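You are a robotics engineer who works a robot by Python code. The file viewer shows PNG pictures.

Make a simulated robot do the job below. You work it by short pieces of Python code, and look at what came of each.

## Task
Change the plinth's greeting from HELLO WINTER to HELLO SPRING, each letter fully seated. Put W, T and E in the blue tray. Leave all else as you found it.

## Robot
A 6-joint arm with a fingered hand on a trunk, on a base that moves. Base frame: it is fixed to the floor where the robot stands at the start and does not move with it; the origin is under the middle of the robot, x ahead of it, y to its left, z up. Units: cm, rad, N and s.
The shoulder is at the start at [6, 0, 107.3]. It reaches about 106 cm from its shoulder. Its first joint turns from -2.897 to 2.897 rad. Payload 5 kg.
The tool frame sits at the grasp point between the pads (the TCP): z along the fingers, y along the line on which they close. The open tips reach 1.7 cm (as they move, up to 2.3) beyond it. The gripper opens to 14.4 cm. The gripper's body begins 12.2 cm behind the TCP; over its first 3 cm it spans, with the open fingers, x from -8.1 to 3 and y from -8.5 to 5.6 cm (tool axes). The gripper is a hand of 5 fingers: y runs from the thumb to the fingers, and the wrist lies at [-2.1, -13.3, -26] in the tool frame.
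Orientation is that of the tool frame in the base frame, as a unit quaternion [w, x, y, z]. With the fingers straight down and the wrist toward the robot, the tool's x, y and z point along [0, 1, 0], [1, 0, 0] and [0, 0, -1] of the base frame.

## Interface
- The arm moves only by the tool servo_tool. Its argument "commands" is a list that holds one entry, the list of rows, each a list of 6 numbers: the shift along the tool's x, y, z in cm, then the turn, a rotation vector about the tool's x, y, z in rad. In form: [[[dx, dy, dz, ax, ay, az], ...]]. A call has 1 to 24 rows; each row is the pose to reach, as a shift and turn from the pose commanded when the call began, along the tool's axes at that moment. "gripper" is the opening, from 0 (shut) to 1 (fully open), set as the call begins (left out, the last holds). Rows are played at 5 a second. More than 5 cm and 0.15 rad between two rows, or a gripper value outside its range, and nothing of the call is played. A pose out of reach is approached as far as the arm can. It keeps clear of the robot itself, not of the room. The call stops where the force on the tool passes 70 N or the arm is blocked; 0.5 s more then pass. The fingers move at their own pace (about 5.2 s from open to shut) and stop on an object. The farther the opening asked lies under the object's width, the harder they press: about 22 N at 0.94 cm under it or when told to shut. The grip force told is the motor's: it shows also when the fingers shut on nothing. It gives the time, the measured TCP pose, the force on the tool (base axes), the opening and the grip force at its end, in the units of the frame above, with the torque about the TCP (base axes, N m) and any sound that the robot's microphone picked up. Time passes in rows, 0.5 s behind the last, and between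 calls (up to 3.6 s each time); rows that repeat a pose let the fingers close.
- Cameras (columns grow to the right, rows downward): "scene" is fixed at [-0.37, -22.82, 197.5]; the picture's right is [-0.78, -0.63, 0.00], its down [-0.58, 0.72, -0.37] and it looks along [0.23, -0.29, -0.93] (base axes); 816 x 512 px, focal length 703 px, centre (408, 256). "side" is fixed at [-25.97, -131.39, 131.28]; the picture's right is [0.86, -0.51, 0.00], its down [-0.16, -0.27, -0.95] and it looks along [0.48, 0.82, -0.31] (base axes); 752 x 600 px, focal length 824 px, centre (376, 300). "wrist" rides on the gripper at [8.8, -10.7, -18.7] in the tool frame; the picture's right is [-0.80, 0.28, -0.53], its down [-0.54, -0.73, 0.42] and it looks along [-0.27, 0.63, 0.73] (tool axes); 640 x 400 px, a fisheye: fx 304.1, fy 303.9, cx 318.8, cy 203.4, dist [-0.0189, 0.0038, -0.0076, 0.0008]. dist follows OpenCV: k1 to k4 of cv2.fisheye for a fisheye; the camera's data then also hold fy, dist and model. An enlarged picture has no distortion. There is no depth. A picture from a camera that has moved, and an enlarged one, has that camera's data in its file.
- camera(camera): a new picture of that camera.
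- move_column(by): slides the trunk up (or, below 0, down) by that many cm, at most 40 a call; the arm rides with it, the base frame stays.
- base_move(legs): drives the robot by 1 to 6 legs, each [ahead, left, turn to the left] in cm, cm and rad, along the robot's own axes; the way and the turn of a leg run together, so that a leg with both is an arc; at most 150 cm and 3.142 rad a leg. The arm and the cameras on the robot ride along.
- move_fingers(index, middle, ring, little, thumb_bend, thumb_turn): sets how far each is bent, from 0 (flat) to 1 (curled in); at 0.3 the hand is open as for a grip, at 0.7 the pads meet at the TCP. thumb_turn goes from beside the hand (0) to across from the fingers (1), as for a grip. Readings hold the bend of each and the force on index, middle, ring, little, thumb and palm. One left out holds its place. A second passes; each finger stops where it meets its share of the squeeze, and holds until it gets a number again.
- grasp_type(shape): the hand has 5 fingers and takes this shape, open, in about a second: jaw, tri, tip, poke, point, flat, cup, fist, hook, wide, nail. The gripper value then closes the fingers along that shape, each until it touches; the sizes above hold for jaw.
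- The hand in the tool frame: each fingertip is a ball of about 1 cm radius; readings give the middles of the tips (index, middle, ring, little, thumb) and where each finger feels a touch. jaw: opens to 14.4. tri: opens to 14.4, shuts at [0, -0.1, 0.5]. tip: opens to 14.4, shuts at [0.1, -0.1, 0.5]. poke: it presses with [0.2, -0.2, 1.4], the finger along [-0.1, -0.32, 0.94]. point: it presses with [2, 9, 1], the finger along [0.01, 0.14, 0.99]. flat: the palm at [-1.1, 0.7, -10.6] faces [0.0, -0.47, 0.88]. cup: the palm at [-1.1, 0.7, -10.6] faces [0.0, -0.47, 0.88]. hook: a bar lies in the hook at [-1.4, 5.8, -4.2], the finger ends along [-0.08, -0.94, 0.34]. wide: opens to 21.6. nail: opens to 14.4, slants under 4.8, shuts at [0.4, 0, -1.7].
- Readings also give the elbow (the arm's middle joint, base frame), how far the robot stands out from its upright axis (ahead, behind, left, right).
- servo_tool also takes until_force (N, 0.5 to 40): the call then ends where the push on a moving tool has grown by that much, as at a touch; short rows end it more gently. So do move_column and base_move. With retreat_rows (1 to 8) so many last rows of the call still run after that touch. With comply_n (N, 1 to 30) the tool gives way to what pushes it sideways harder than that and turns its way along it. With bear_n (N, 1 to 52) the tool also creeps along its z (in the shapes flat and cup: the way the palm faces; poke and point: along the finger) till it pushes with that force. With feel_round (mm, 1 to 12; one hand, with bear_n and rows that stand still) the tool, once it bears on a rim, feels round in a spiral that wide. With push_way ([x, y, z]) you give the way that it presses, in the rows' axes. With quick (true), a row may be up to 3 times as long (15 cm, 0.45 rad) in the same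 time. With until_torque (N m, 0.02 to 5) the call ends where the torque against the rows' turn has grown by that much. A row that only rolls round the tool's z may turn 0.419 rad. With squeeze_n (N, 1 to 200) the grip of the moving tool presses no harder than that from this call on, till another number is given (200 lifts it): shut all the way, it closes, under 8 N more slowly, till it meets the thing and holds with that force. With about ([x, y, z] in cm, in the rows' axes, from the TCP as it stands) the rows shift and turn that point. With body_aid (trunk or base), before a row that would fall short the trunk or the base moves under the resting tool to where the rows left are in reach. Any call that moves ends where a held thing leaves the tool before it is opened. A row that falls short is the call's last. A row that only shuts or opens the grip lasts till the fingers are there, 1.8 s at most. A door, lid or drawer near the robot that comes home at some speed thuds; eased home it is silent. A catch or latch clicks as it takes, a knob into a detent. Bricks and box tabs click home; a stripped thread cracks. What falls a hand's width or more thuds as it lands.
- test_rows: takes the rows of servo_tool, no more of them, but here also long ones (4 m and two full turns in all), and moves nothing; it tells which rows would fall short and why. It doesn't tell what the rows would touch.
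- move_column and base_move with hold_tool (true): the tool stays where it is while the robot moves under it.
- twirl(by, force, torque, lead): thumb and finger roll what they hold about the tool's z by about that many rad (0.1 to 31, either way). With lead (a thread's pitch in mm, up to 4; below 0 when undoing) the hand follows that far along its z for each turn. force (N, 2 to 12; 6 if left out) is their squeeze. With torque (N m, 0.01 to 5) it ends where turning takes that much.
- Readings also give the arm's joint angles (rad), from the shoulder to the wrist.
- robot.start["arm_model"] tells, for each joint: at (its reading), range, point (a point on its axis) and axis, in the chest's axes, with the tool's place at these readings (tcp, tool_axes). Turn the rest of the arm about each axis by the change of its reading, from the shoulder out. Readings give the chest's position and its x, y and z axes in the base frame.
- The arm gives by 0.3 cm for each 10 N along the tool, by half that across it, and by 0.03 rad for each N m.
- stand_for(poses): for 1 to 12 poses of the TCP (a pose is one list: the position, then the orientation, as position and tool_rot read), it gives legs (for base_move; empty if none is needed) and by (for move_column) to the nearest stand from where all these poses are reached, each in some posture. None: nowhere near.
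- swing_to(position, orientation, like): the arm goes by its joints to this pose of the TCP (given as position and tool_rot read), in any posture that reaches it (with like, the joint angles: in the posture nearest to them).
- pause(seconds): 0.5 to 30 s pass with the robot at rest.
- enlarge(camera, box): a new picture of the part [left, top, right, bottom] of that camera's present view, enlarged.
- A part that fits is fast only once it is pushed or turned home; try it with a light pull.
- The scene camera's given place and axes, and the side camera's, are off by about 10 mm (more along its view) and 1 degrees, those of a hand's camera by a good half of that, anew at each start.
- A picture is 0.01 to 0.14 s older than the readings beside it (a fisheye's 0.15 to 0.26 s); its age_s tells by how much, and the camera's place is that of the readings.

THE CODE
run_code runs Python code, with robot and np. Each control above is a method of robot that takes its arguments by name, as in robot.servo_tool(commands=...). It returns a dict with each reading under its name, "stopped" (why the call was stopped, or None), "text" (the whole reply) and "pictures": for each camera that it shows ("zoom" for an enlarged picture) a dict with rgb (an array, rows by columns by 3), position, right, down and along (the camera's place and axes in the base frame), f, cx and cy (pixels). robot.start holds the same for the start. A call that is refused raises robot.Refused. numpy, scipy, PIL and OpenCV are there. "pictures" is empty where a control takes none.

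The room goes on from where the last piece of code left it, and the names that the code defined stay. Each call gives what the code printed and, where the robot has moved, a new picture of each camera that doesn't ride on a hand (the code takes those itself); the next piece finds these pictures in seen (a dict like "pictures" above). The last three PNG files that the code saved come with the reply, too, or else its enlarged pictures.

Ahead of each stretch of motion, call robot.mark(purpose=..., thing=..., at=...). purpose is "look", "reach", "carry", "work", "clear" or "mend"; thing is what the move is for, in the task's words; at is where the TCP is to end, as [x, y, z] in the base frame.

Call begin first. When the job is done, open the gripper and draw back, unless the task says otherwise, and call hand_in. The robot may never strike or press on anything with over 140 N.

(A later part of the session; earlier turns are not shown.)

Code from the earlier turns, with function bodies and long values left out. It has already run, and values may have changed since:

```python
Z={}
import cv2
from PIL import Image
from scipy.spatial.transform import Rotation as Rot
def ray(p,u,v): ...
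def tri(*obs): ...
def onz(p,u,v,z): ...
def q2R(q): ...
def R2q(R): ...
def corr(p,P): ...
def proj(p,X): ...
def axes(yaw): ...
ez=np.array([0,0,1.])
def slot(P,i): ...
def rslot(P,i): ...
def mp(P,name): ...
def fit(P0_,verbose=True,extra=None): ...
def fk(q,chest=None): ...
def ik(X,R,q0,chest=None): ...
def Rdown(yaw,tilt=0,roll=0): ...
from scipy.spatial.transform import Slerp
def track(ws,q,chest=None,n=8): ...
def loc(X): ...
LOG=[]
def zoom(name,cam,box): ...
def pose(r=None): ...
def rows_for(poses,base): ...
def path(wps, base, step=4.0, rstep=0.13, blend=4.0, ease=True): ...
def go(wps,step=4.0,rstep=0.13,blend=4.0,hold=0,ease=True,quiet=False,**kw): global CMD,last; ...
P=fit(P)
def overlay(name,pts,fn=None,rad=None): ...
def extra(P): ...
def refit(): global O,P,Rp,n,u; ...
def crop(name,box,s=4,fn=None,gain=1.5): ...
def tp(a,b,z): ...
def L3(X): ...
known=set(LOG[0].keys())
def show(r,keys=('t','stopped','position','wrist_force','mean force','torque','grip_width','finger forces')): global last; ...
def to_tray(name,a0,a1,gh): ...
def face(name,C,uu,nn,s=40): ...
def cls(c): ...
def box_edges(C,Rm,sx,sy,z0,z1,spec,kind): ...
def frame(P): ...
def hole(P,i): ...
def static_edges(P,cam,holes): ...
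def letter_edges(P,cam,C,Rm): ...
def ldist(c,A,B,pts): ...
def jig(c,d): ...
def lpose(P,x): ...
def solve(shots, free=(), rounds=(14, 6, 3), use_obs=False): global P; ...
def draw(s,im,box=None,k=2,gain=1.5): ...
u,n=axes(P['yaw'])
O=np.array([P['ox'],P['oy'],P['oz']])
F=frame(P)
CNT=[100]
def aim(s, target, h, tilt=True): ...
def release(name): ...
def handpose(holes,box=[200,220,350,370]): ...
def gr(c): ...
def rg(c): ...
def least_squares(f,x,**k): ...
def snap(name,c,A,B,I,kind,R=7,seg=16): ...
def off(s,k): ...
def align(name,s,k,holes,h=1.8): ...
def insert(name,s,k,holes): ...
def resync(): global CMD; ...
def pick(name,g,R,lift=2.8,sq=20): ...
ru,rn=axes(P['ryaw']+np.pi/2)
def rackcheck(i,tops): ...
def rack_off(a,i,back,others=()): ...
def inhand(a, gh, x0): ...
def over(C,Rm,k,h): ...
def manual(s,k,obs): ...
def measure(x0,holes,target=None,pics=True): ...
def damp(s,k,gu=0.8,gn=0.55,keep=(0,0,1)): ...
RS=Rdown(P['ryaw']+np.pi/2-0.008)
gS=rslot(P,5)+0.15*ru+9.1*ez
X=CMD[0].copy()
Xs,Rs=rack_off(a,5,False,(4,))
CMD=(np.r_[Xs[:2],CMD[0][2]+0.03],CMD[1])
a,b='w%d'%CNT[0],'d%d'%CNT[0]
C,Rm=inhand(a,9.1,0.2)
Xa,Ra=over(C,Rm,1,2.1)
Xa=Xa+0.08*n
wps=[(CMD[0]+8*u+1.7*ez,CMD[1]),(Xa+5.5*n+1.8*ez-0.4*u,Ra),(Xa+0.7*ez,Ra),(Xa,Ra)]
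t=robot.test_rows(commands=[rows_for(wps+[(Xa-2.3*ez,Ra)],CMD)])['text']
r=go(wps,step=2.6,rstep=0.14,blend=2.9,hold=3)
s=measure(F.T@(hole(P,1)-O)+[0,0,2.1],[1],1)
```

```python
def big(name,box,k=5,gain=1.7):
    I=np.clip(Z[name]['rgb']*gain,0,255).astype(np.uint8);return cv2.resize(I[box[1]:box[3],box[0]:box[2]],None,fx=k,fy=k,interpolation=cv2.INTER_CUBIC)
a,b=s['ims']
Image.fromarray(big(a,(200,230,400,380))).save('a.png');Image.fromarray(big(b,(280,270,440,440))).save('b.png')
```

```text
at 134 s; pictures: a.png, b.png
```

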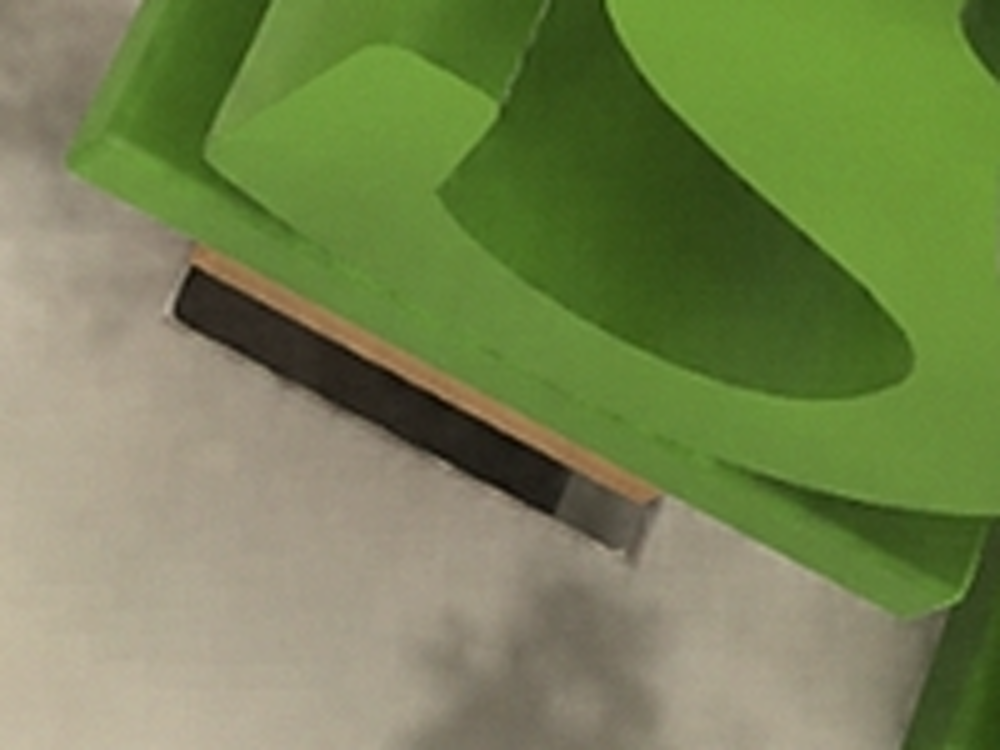

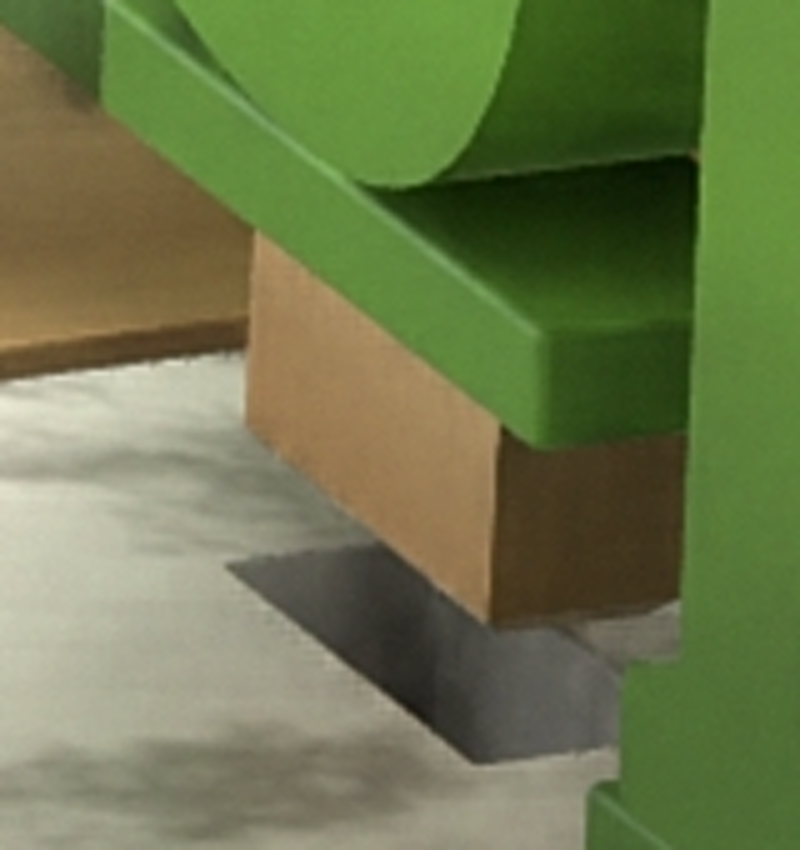

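```python
xa=s['x'].copy()
manual(s,1,[{'tFL':(237.2,282.2),'tFR':(329.6,330.8),'fFL':(212.2,263.2),'fFR':(380.6,354)},{'tFL':(328.6,353.6),'tFR':(377.4,393.6),'fFL':(299.8,291.2),'fFR':(386.3,360)}])
assert np.abs(s['x']-xa)[:3].max()<0.1
s['x']=(s['x']+xa)/2;s['x'][0]-=0.02
s=insert('S',damp(s,1),1,[])
```

```text
[-15.781   0.072   2.214   0.002   0.011  -0.002] [ 2.  -1.1 -0.2 -1.5  1.3 -0.5  1.3 -1.1 -1.3  1.4 -1.9  0.3 -1.5  0.5
 -1.4  0.   0.1  0.7 -0.1] tip off [-0.212  0.091  0.614]
t: 136.9 | stopped: stopped in row 12: the force on the tool changed by as much as was asked; the commanded pose now lies on the row's line, as far along as the tool got | position: [49.87, -32.01, 90.67] | wrist_force: [-1.1, 1.0, 2.3] | torque: [0.02, 0.06, 0.04] | grip_width: 1.46 | finger forces: [10.1, 9.6, 0.0, 0.0, 20.5, 0.1] tips [[1.19, 1.65, 0.61], [-1.23, 1.79, 0.47], [0.01, -1.98, 0.39]] {'touch': [[1.11, 0.85, 0.57], [-1.19, 0.98, 0.5], None, None, [0.01, -1.15, 0.49]], 'stopped in row 12': "the force on the tool changed by as much as was asked; the commanded pose now lies on the row's line, as far along as the tool got"}
  loc [-15.27   0.24   9.11] dev [0. 0. 0.] [0. 0. 0.]
letter [-15.629   0.052   0.102  -0.007   0.004   0.   ] cam [ 0.046  0.007 -0.065  0.001 -0.     0.   ] res 0.06 pts [40, 13]
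  tenon tip off the mortise [-0.049  0.058 -1.498]
at 137 s; pictures: scene, side, m123.png
```

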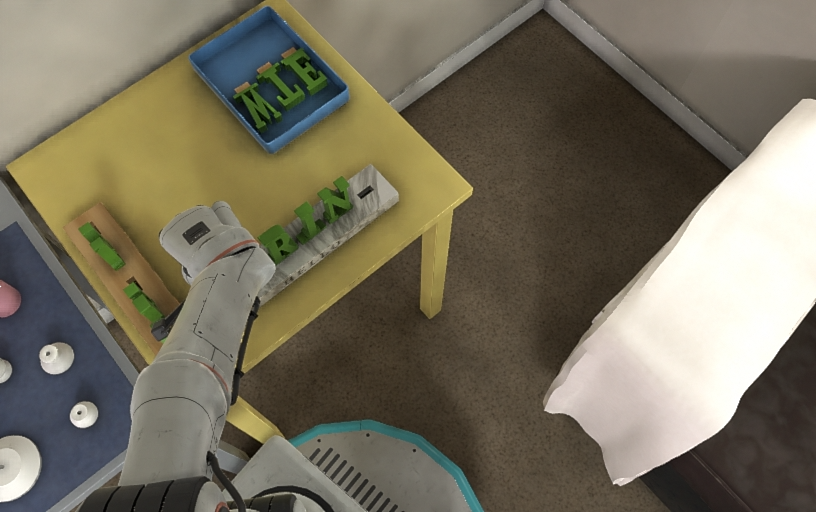

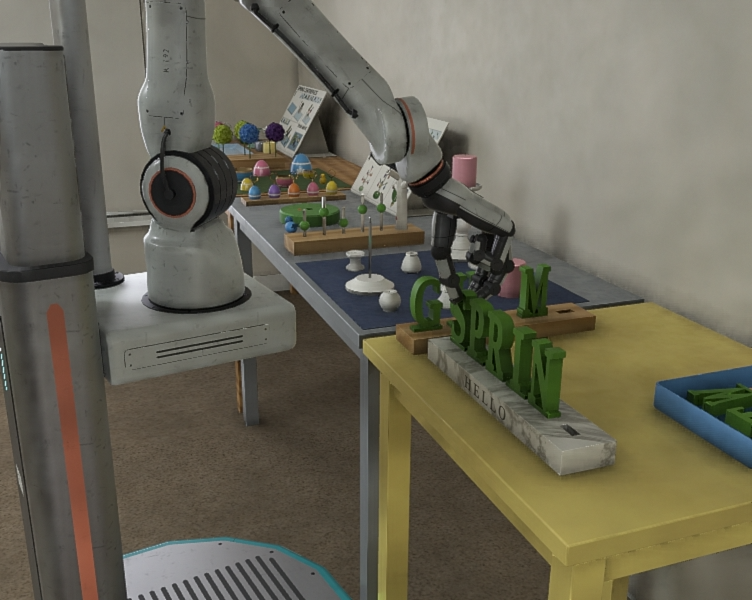

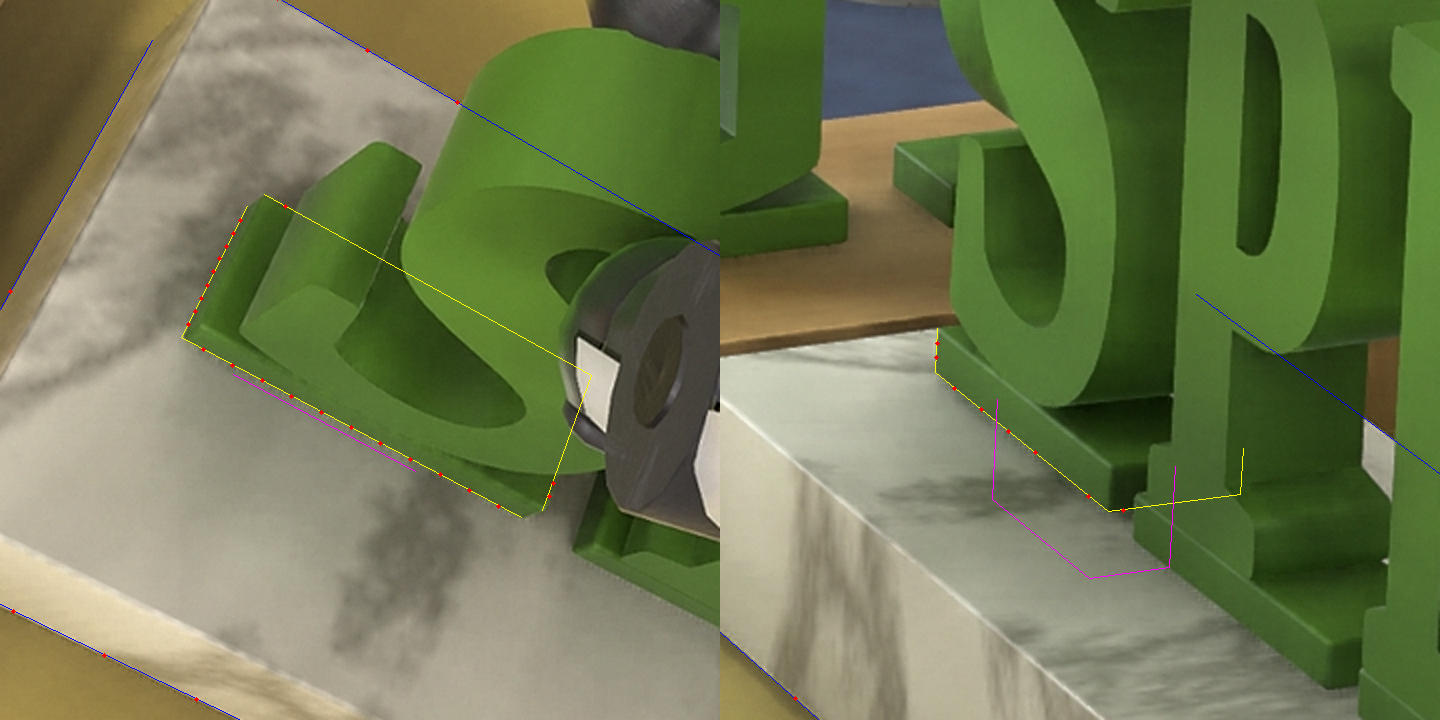

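```python
gG=rslot(P,1)+0.35*ru+9.1*ez
dR=np.array([-0.4,-0.2,0])
X=CMD[0].copy();X[2]=O[2]+13.5
wps=[(X,CMD[1]),(gG+dR+5.5*ez,RS),(gG+dR+3*ez,RS)]
t=robot.test_rows(commands=[rows_for(path(wps,CMD)+[(gG,RS)],CMD)])['text'];print(t[:60]);assert 'every row' in t
release('S');resync()
robot.mark(purpose='reach',thing='letter G',at=L3(gG+dR))
r=go(wps,hold=2);print(r['joint angles'])
resync();print(CMD[0]-gG)
a,b=rackcheck(1,[(2.05,8.7)])
Xs,Rs=rack_off(a,1,False)
```

```text
every row is in reach
fingertips at the last pose, as now be
t: 138.7 | position: [49.73, -32.12, 90.56] | wrist_force: [0.0, -0.8, 0.5] | mean force: [-0.1, 0.28, 0.52] | torque: [-0.06, -0.04, -0.02] | grip_width: 4.3 | finger forces: [0.0, 0.0, 0.1, 0.0, 0.0, 0.0] tips [[1.22, 3.09, 0.64], [-1.23, 3.21, 0.52], [0.03, -3.32, 0.37]] {}
  loc [-15.13   0.12   9.  ] dev [-0.14 -0.11 -0.11] [0. 0. 0.]
t: 142.4 | position: [49.99, -20.62, 93.07] | wrist_force: [-0.4, 0.1, 0.0] | mean force: [0.34, 0.34, -0.92] | torque: [0.03, 0.0, 0.01] | grip_width: 4.3 | finger forces: [0.1, 0.0, 0.1, 0.0, 0.1, 0.1] tips [[1.22, 3.09, 0.64], [-1.23, 3.21, 0.52], [0.03, -3.32, 0.37]] {}
  loc [-26.51  -1.61  11.51] dev [0.01 0.24 0.17] [ 0.004  0.002 -0.003]
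[0.586, 0.152, 0.0, 2.094, 0.187, 1.485, -2.716]
[-0.40283623  0.08811654  3.18417667]
shift [0.048 0.005 0.   ] TCP in letter frame [-0.03  0.07 12.29] believed [-0.06  0.02 12.28]
at 142 s; pictures: scene, side, w124.png, d124.png, ro.png
```

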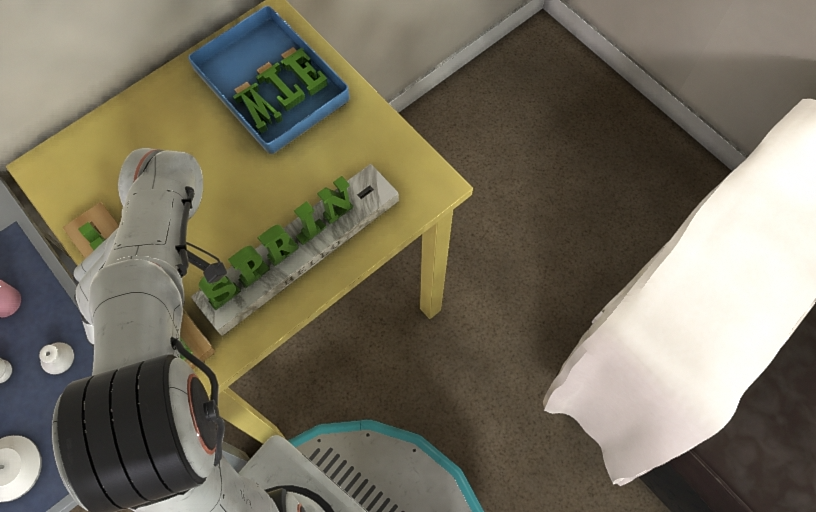

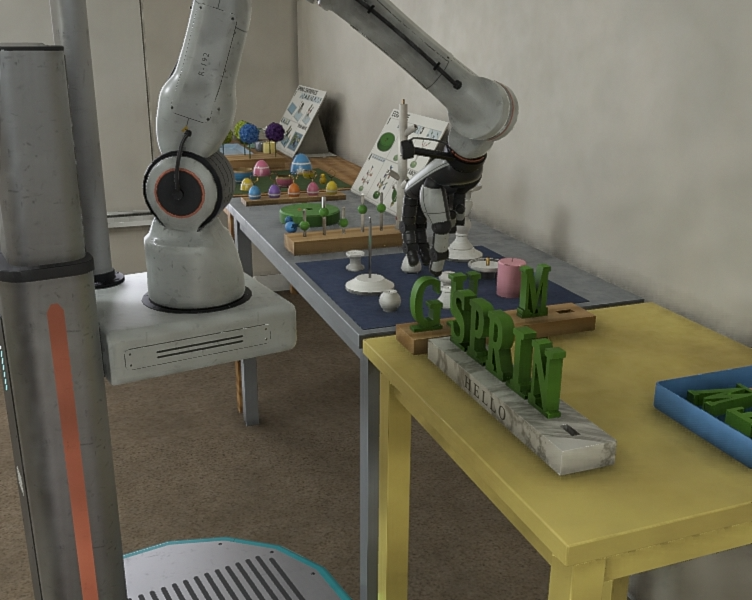

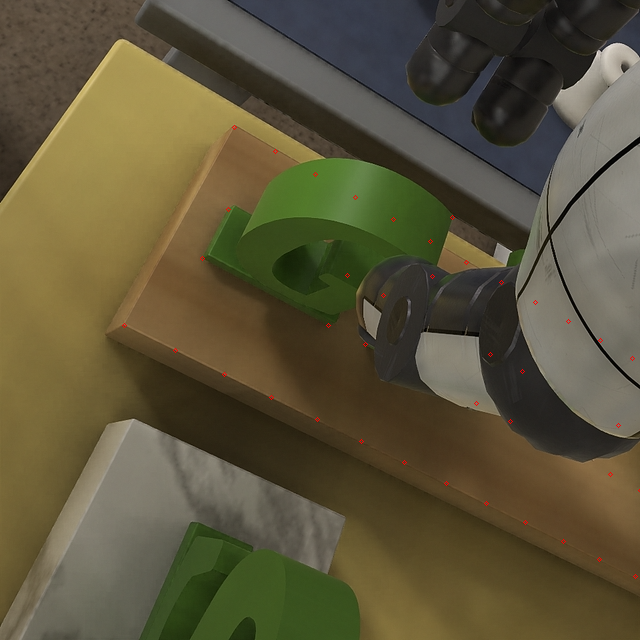

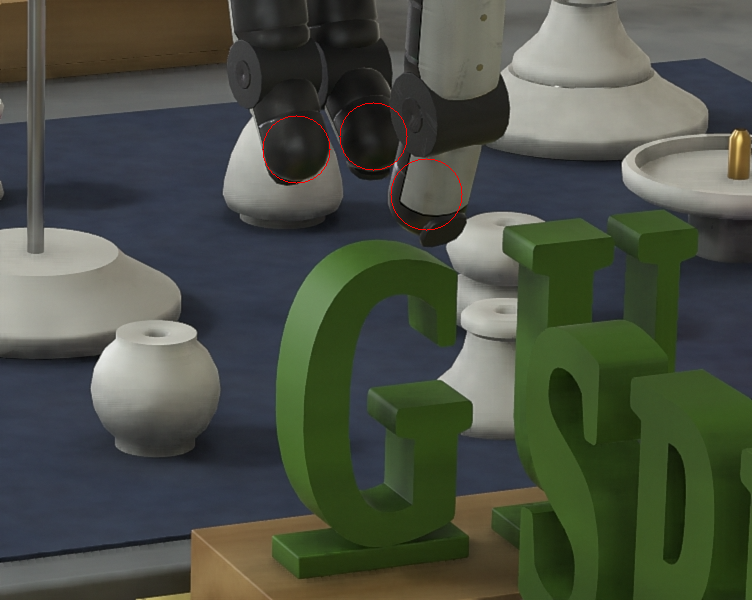

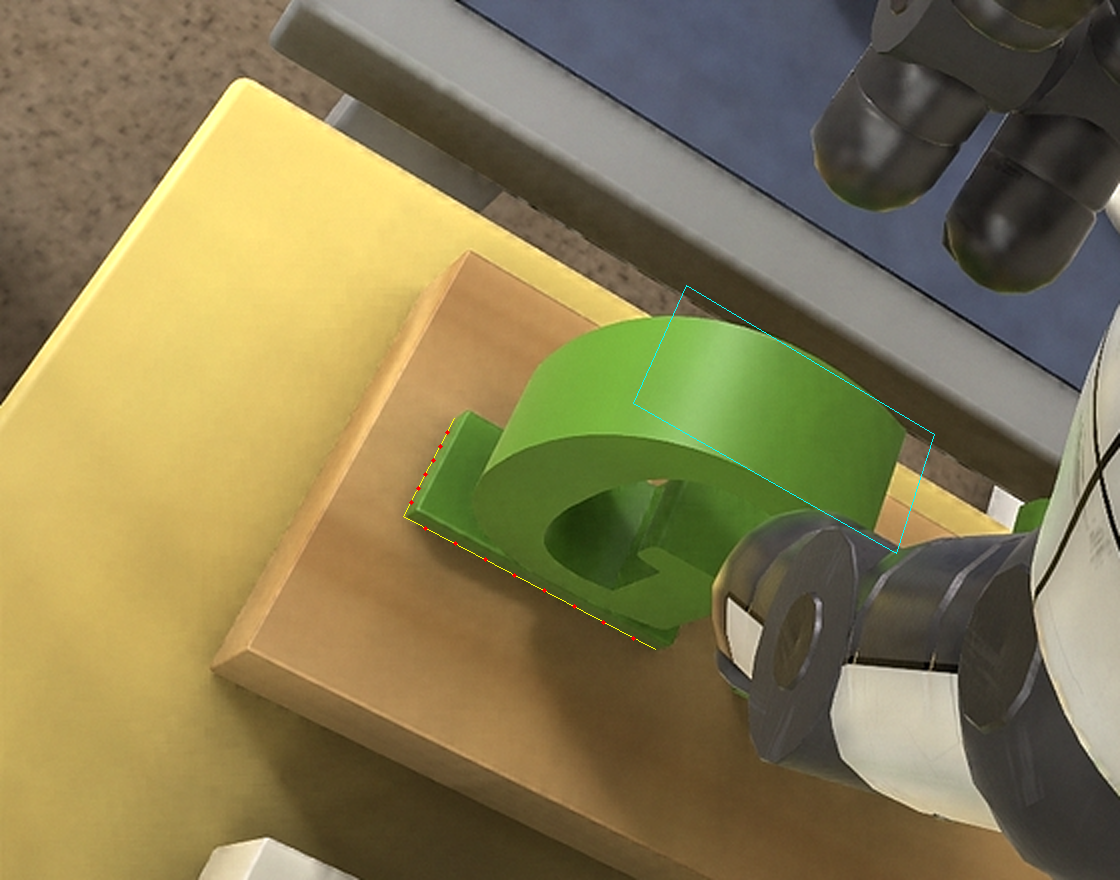

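```python
CMD=(np.r_[Xs[:2],CMD[0][2]],CMD[1])
r=pick('G',rslot(P,1)+0.3*ru+0.08*rn+9.05*ez,RS,lift=3.2)
CNT[0]+=1;a,b='w%d'%CNT[0],'d%d'%CNT[0]
zoom(a,'wrist',[200,220,350,370]);zoom(b,'side',[370,245,496,345])
C,Rm=inhand(a,9.05,0.35)
```

```text
t: 143.8 | position: [50.26, -20.84, 89.62] | wrist_force: [0.2, -0.3, -0.4] | torque: [0.0, -0.02, 0.0] | grip_width: 3.63 | finger forces: [0.0, 0.0, 0.0, 0.0, 0.1, 0.0] tips [[1.22, 2.88, 0.64], [-1.24, 2.83, 0.51], [0.0, -2.9, 0.39]] {}
  loc [-26.34  -1.31   8.06] dev [-0.09 -0.26 -0.23] [-0.004 -0.004 -0.001]
t: 145.7 | position: [50.24, -20.82, 89.62] | wrist_force: [-0.7, 1.0, 0.1] | mean force: [-0.03, 0.02, 0.34] | torque: [0.03, 0.04, 0.0] | grip_width: 1.38 | finger forces: [11.9, 7.5, 0.0, 0.0, 19.1, 0.1] tips [[1.19, 1.57, 0.62], [-1.25, 1.71, 0.55], [-0.04, -1.85, 0.39]] {'touch': [[1.14, 0.83, 0.6], [-1.29, 0.89, 0.48], None, None, [-0.01, -1.07, 0.36]]}
  loc [-26.35  -1.33   8.06] dev [-0.11 -0.24 -0.23] [-0.006 -0.003  0.001]
t: 147.9 | position: [50.17, -20.83, 92.91] | wrist_force: [0.0, -0.2, -0.6] | torque: [-0.02, 0.04, -0.03] | grip_width: 1.38 | finger forces: [11.4, 8.0, 0.0, 0.0, 19.3, 0.0] tips [[1.19, 1.57, 0.62], [-1.25, 1.71, 0.55], [-0.05, -1.95, 0.41]] {'touch': [[1.17, 0.85, 0.58], [-1.28, 0.89, 0.5], None, None, [-0.05, -1.09, 0.38]]}
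  loc [-26.33  -1.4   11.35] dev [-0.18 -0.25 -0.14] [-0.004 -0.004 -0.001]
in hand [ 0.059 -0.083  0.042] top 0.35 -0.11 [10, 9]
at 148 s; pictures: scene, side, 212_zoom.png, 213_zoom.png
```

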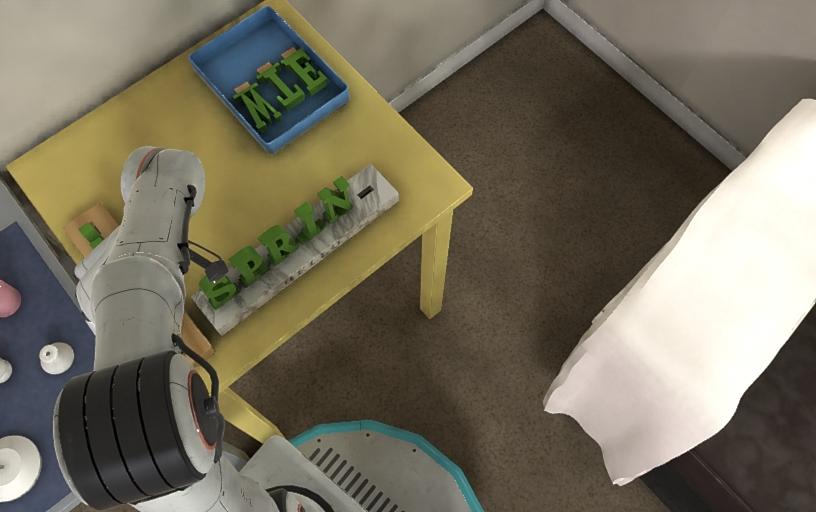

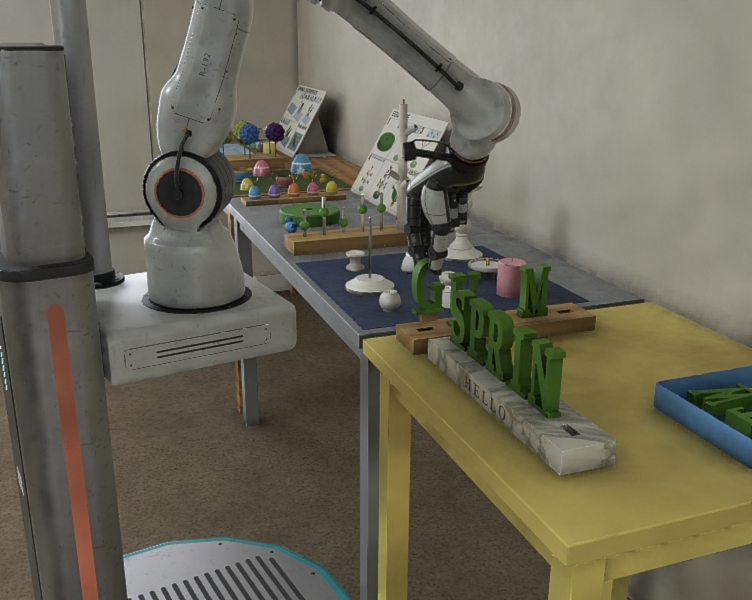

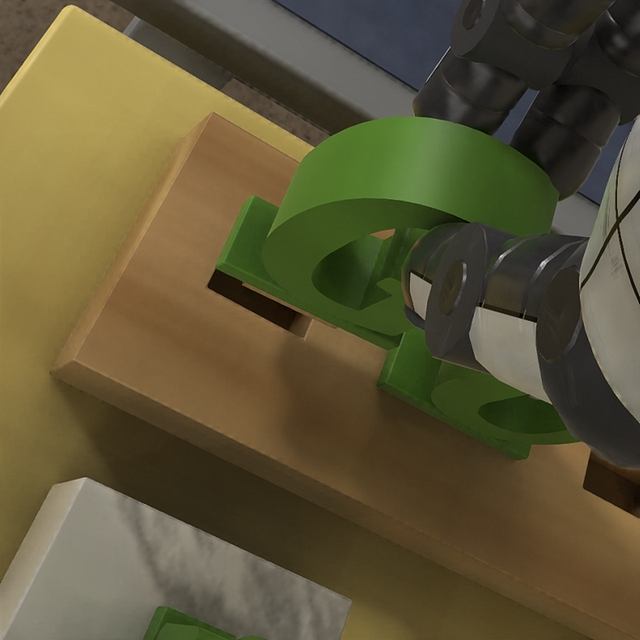

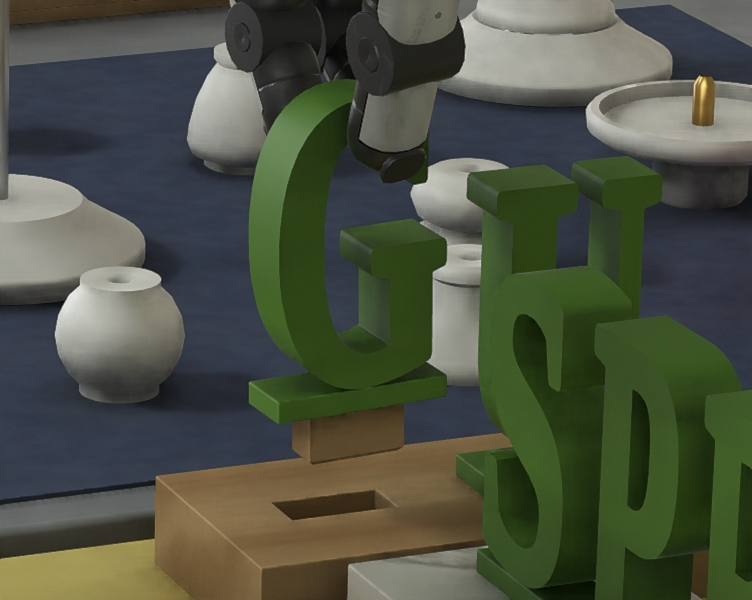

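```python
C,Rm=inhand(a,8.9,0.35)
resync();Xa,Ra=over(C,Rm,6,2.1);print(loc(Xa),Rot.from_matrix(Rdown(P['yaw']).T@Ra).as_rotvec().round(3))
Rh=Slerp([0,1],Rot.from_matrix([CMD[1],Ra]))(0.08).as_matrix()
wps=[(tp(-25,-2.5,23),Rh),(tp(17.8,-1,23),Ra),(Xa+1.5*ez,Ra),(Xa,Ra)]
ps=path(wps,CMD,step=3.5,rstep=0.14,blend=5)
for X,R in ps: print(loc(X+R@(C-1.6*Rm[:,2])),end=' ')
t=robot.test_rows(commands=[rows_for(ps[:24],CMD)])['text'];print(len(ps),t[:60]);assert 'every row' in t
for X,R in ps:
    l=loc(X+R@(C-1.6*Rm[:,2]));assert l[2]>10.8 or l[0]<-22 or l[0]>15.5
robot.mark(purpose='carry',thing='letter G',at=L3(Xa-2.1*ez))
r=go(wps,step=3.5,rstep=0.14,blend=5,hold=3)
s=measure(F.T@(hole(P,6)-O)+[0,0,2.1],[6],6)
```

```text
in hand [ 0.09  -0.134  0.042] top 0.35 -0.11 [10, 9]
[16.04 -0.05 10.99] [-0.004  0.031  0.042]
[-26.18  -1.45   2.09] [-25.87  -1.71   4.66] [-25.44  -2.07   8.08] [-24.33  -2.32  10.74] [-22.17  -2.42  12.19] [-19.    -2.36  12.5 ] [-15.56  -2.27  12.5 ] [-12.11  -2.16  12.5 ] [-8.68 -2.06 12.5 ] [-5.24 -1.94 12.5 ] [-1.8  -1.83 12.5 ] [ 1.64 -1.71 12.5 ] [ 5.07 -1.58 12.5 ] [ 8.51 -1.45 12.5 ] [11.95 -1.31 12.51] [14.89 -1.15 12.08] [16.45 -0.93 10.49] [16.63 -0.65  7.7 ] [16.06 -0.34  4.28] [15.68 -0.14  1.72] [15.67 -0.14  0.5 ] 21 every row is in reach
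fingertips at the last pose, as now be
t: 152.7 | position: [44.4, -62.92, 92.48] | wrist_force: [-0.3, 0.2, -1.3] | mean force: [0.1, -0.16, -0.77] | torque: [0.05, 0.02, -0.01] | grip_width: 1.38 | finger forces: [11.1, 7.9, 0.0, 0.0, 19.3, 0.0] tips [[1.19, 1.57, 0.62], [-1.25, 1.71, 0.55], [-0.05, -1.95, 0.41]] {'touch': [[1.17, 0.76, 0.65], [-1.29, 0.96, 0.45], None, None, [0.03, -1.1, 0.36]]}
  loc [16.12  0.2  10.92] dev [ 0.23 -0.12 -0.07] [0.005 0.002 0.002]
letter [15.846  0.147  2.078 -0.009  0.007  0.004] cam [ 0.155 -0.039 -0.052  0.001  0.    -0.   ] res 0.2 pts [39, 52]
  tenon tip off the mortise [0.163 0.149 0.478]
at 153 s; pictures: scene, side, m126.png
```

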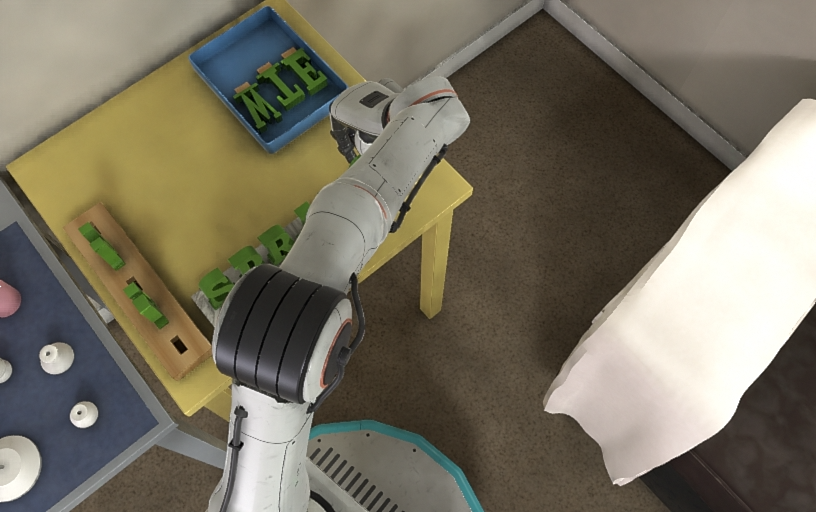

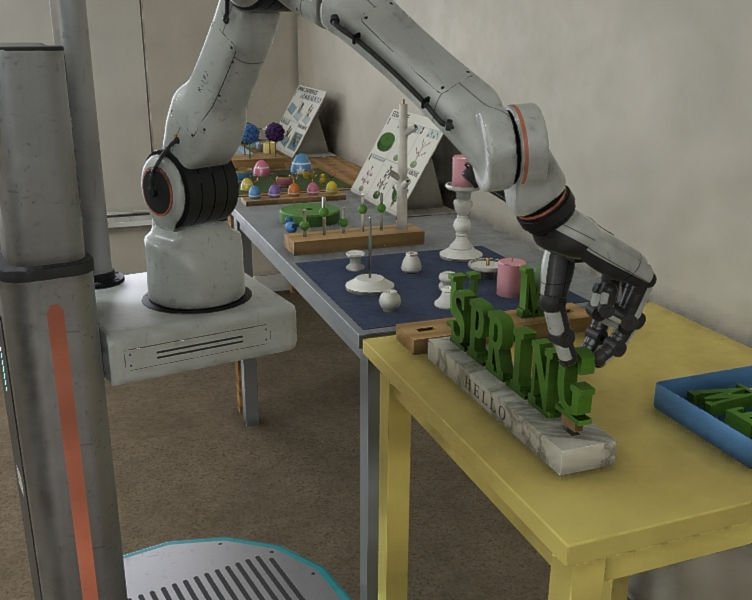

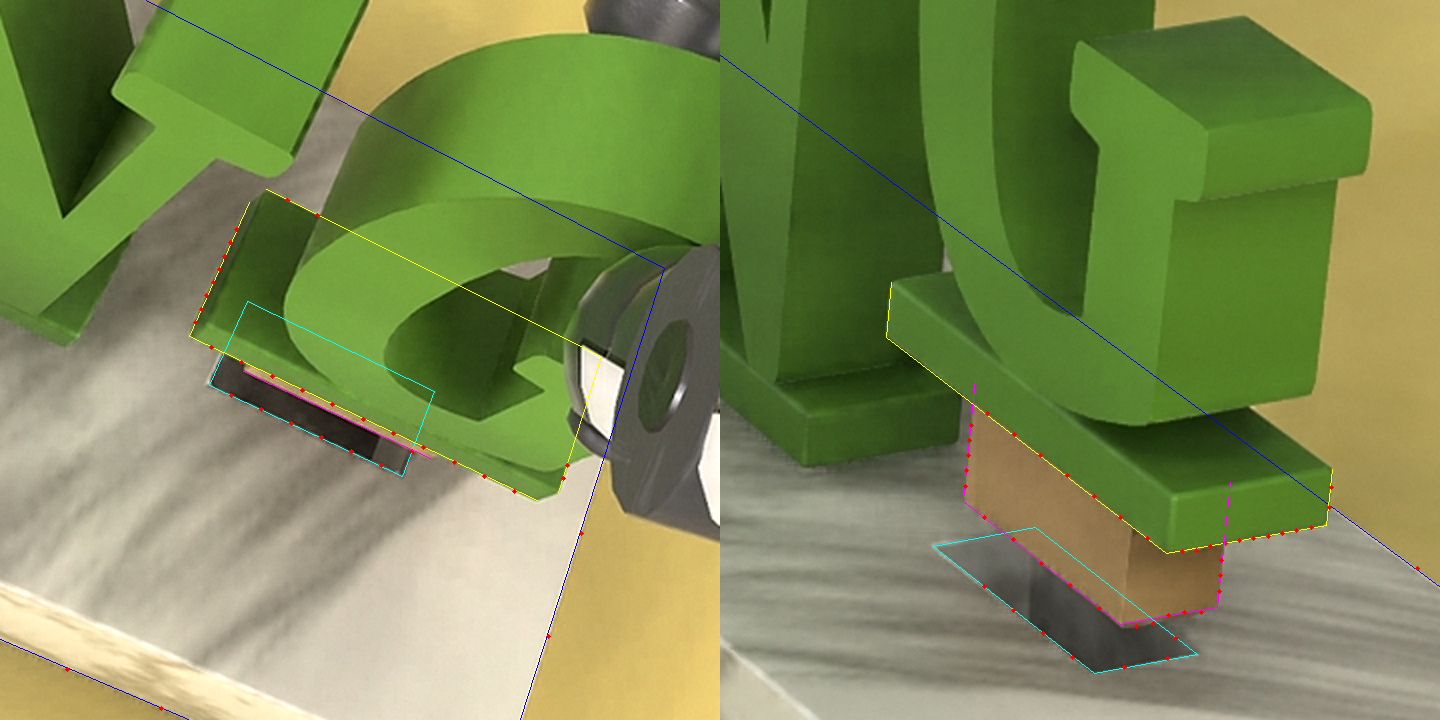

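```python
s=insert('G',damp(s,6,gn=0.65,keep=(0,0,0)),6,[])
```

```text
t: 155.2 | position: [44.11, -62.55, 90.53] | wrist_force: [0.0, 1.4, 3.2] | torque: [-0.01, 0.0, -0.04] | grip_width: 1.39 | finger forces: [11.4, 8.2, 0.1, 0.0, 19.9, 0.0] tips [[1.19, 1.57, 0.62], [-1.25, 1.71, 0.55], [-0.05, -1.95, 0.41]] {'touch': [[1.24, 0.79, 0.63], [-1.29, 0.87, 0.56], None, None, [0.03, -1.04, 0.44]]}
  loc [15.81 -0.15  8.97] dev [0.01 0.1  0.26] [0.005 0.002 0.002]
letter [15.67  -0.025  0.025 -0.017  0.009  0.003] cam [ 0.177 -0.228 -0.032 -0.001 -0.001  0.   ] res 0.14 pts [33, 39]
  tenon tip off the mortise [-0.017 -0.036 -1.574]
at 155 s; pictures: scene, side, m127.png
```

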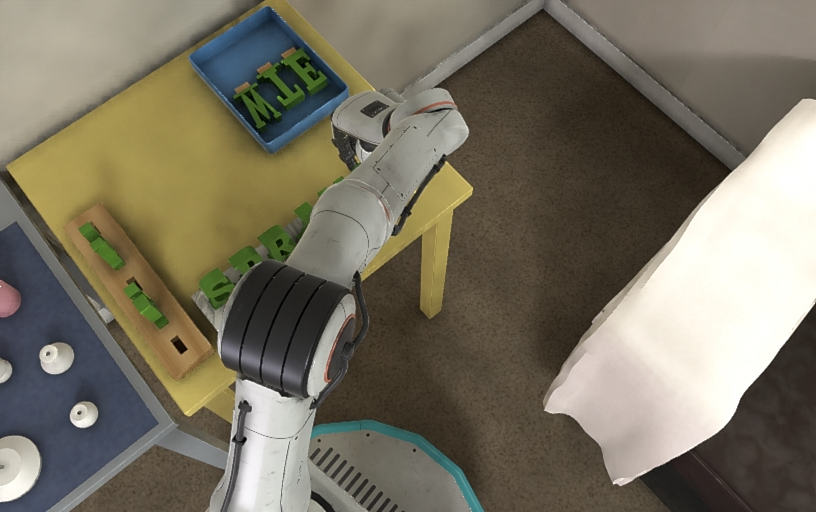

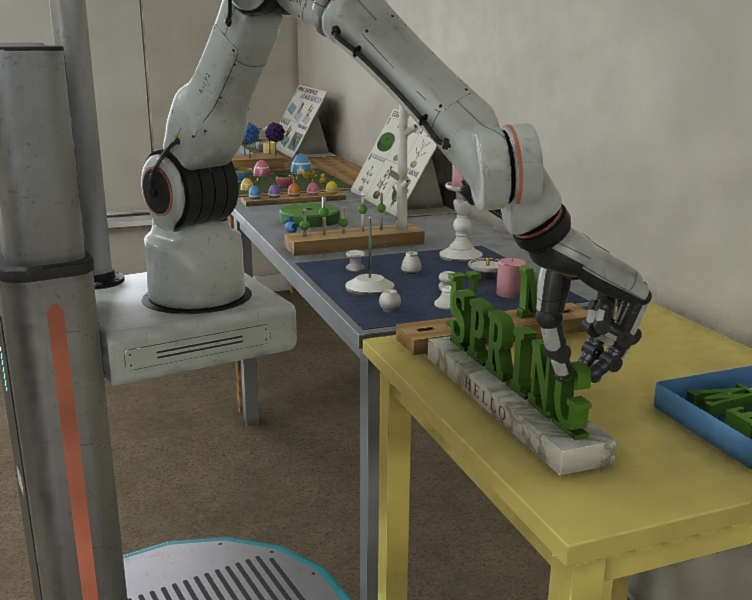

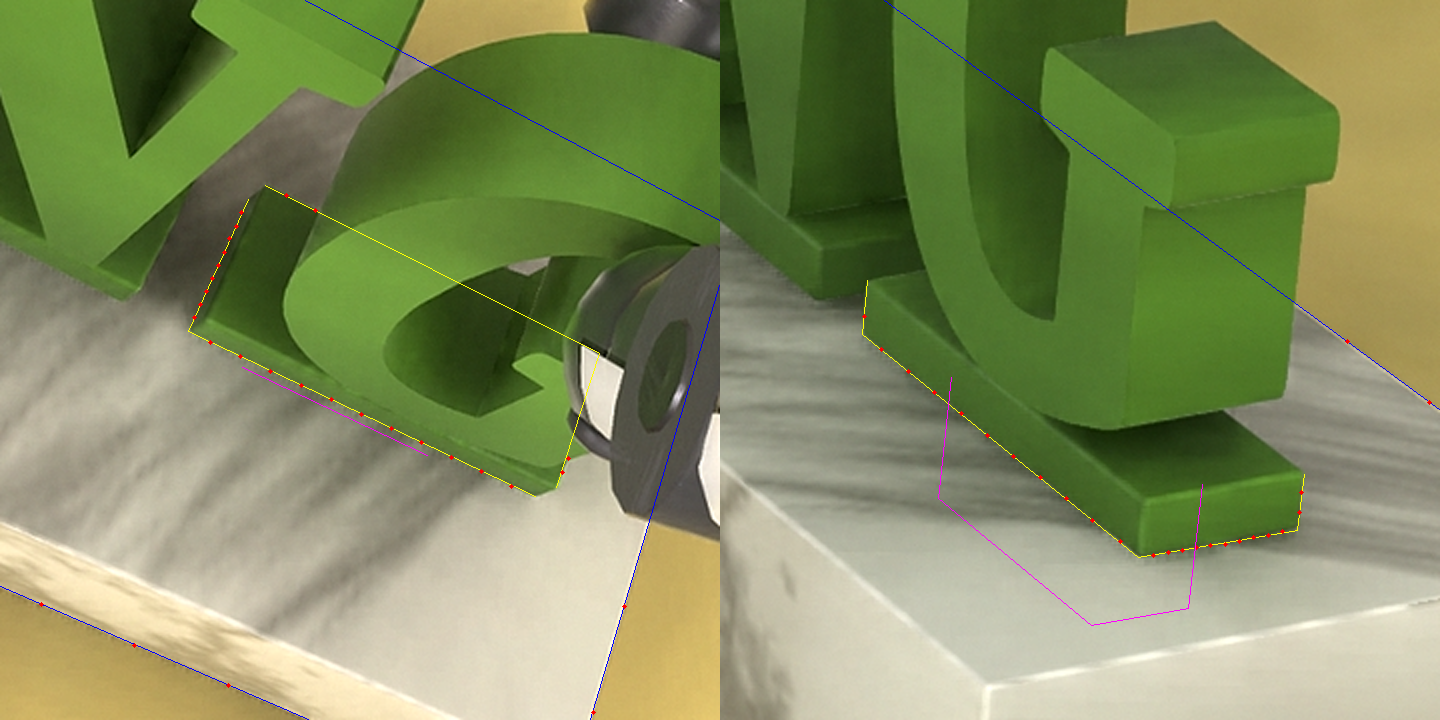

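```python
release('G');resync()
X=CMD[0].copy();X[2]=O[2]+19
end=np.array([24.,-62.,106.]);wps=[(X,CMD[1]),(end,Rdown(0))]
t=robot.test_rows(commands=[rows_for(wps,CMD)])['text'];assert 'every row' in t
robot.mark(purpose='clear',thing='letter G',at=L3(end))
r=go(wps,gripper=1.0,hold=2)
zoom('e1','side',[380,240,640,490]);zoom('e2','side',[390,250,520,354]);zoom('e3','side',[460,320,586,420]);zoom('e4','side',[495,340,670,480])
zoom('e5','scene',[40,0,440,390]);zoom('e6','wrist',[100,20,330,200])
Image.fromarray(np.vstack([np.hstack([Z['d2']['rgb'],Z['e2']['rgb']]),np.hstack([Z['d9']['rgb'],Z['e3']['rgb']])])).save('a.png')
Image.fromarray(np.hstack([Z['e1']['rgb'],Z['e6']['rgb'][:600]])).save('b.png');Image.fromarray(Z['e5']['rgb']).save('c.png')
print(set(k for r_ in LOG for k in r_)-known,max(np.linalg.norm(r_['wrist_force']) for r_ in LOG))
```

```text
t: 157.4 | position: [44.28, -62.77, 90.36] | wrist_force: [-0.4, -1.1, 0.4] | mean force: [-0.02, -0.05, 0.82] | torque: [0.0, -0.01, -0.02] | grip_width: 4.27 | finger forces: [0.0, 0.0, 0.0, 0.1, 0.1, 0.0] tips [[1.28, 3.18, 0.59], [-1.15, 3.17, 0.55], [-0.02, -3.38, 0.47]] {}
  loc [16.    0.05  8.8 ] dev [ 0.18 -0.12  0.09] [0.005 0.002 0.002]
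t: 160.0 | position: [23.75, -62.01, 105.97] | wrist_force: [-0.7, 0.5, -0.4] | mean force: [-0.47, 0.28, -0.15] | torque: [0.03, 0.01, -0.01] | grip_width: 13.72 | finger forces: [0.0, 0.0, 0.0, 0.0, 0.1, 0.0] tips [[1.23, 8.11, 0.53], [-1.21, 8.22, 0.55], [0.05, -8.33, 0.29]] {}
  loc [ 18.8  -20.3   24.41] dev [-0.25 -0.01 -0.03] [-0.004 -0.004 -0.004]
{'stopped in row 10', 'touch', 'stopped in row 8', 'stopped in row 11', 'mean force', 'stopped in row 12'} 3.492849839314596
at 160 s; pictures: scene, side, a.png, b.png, c.png
```

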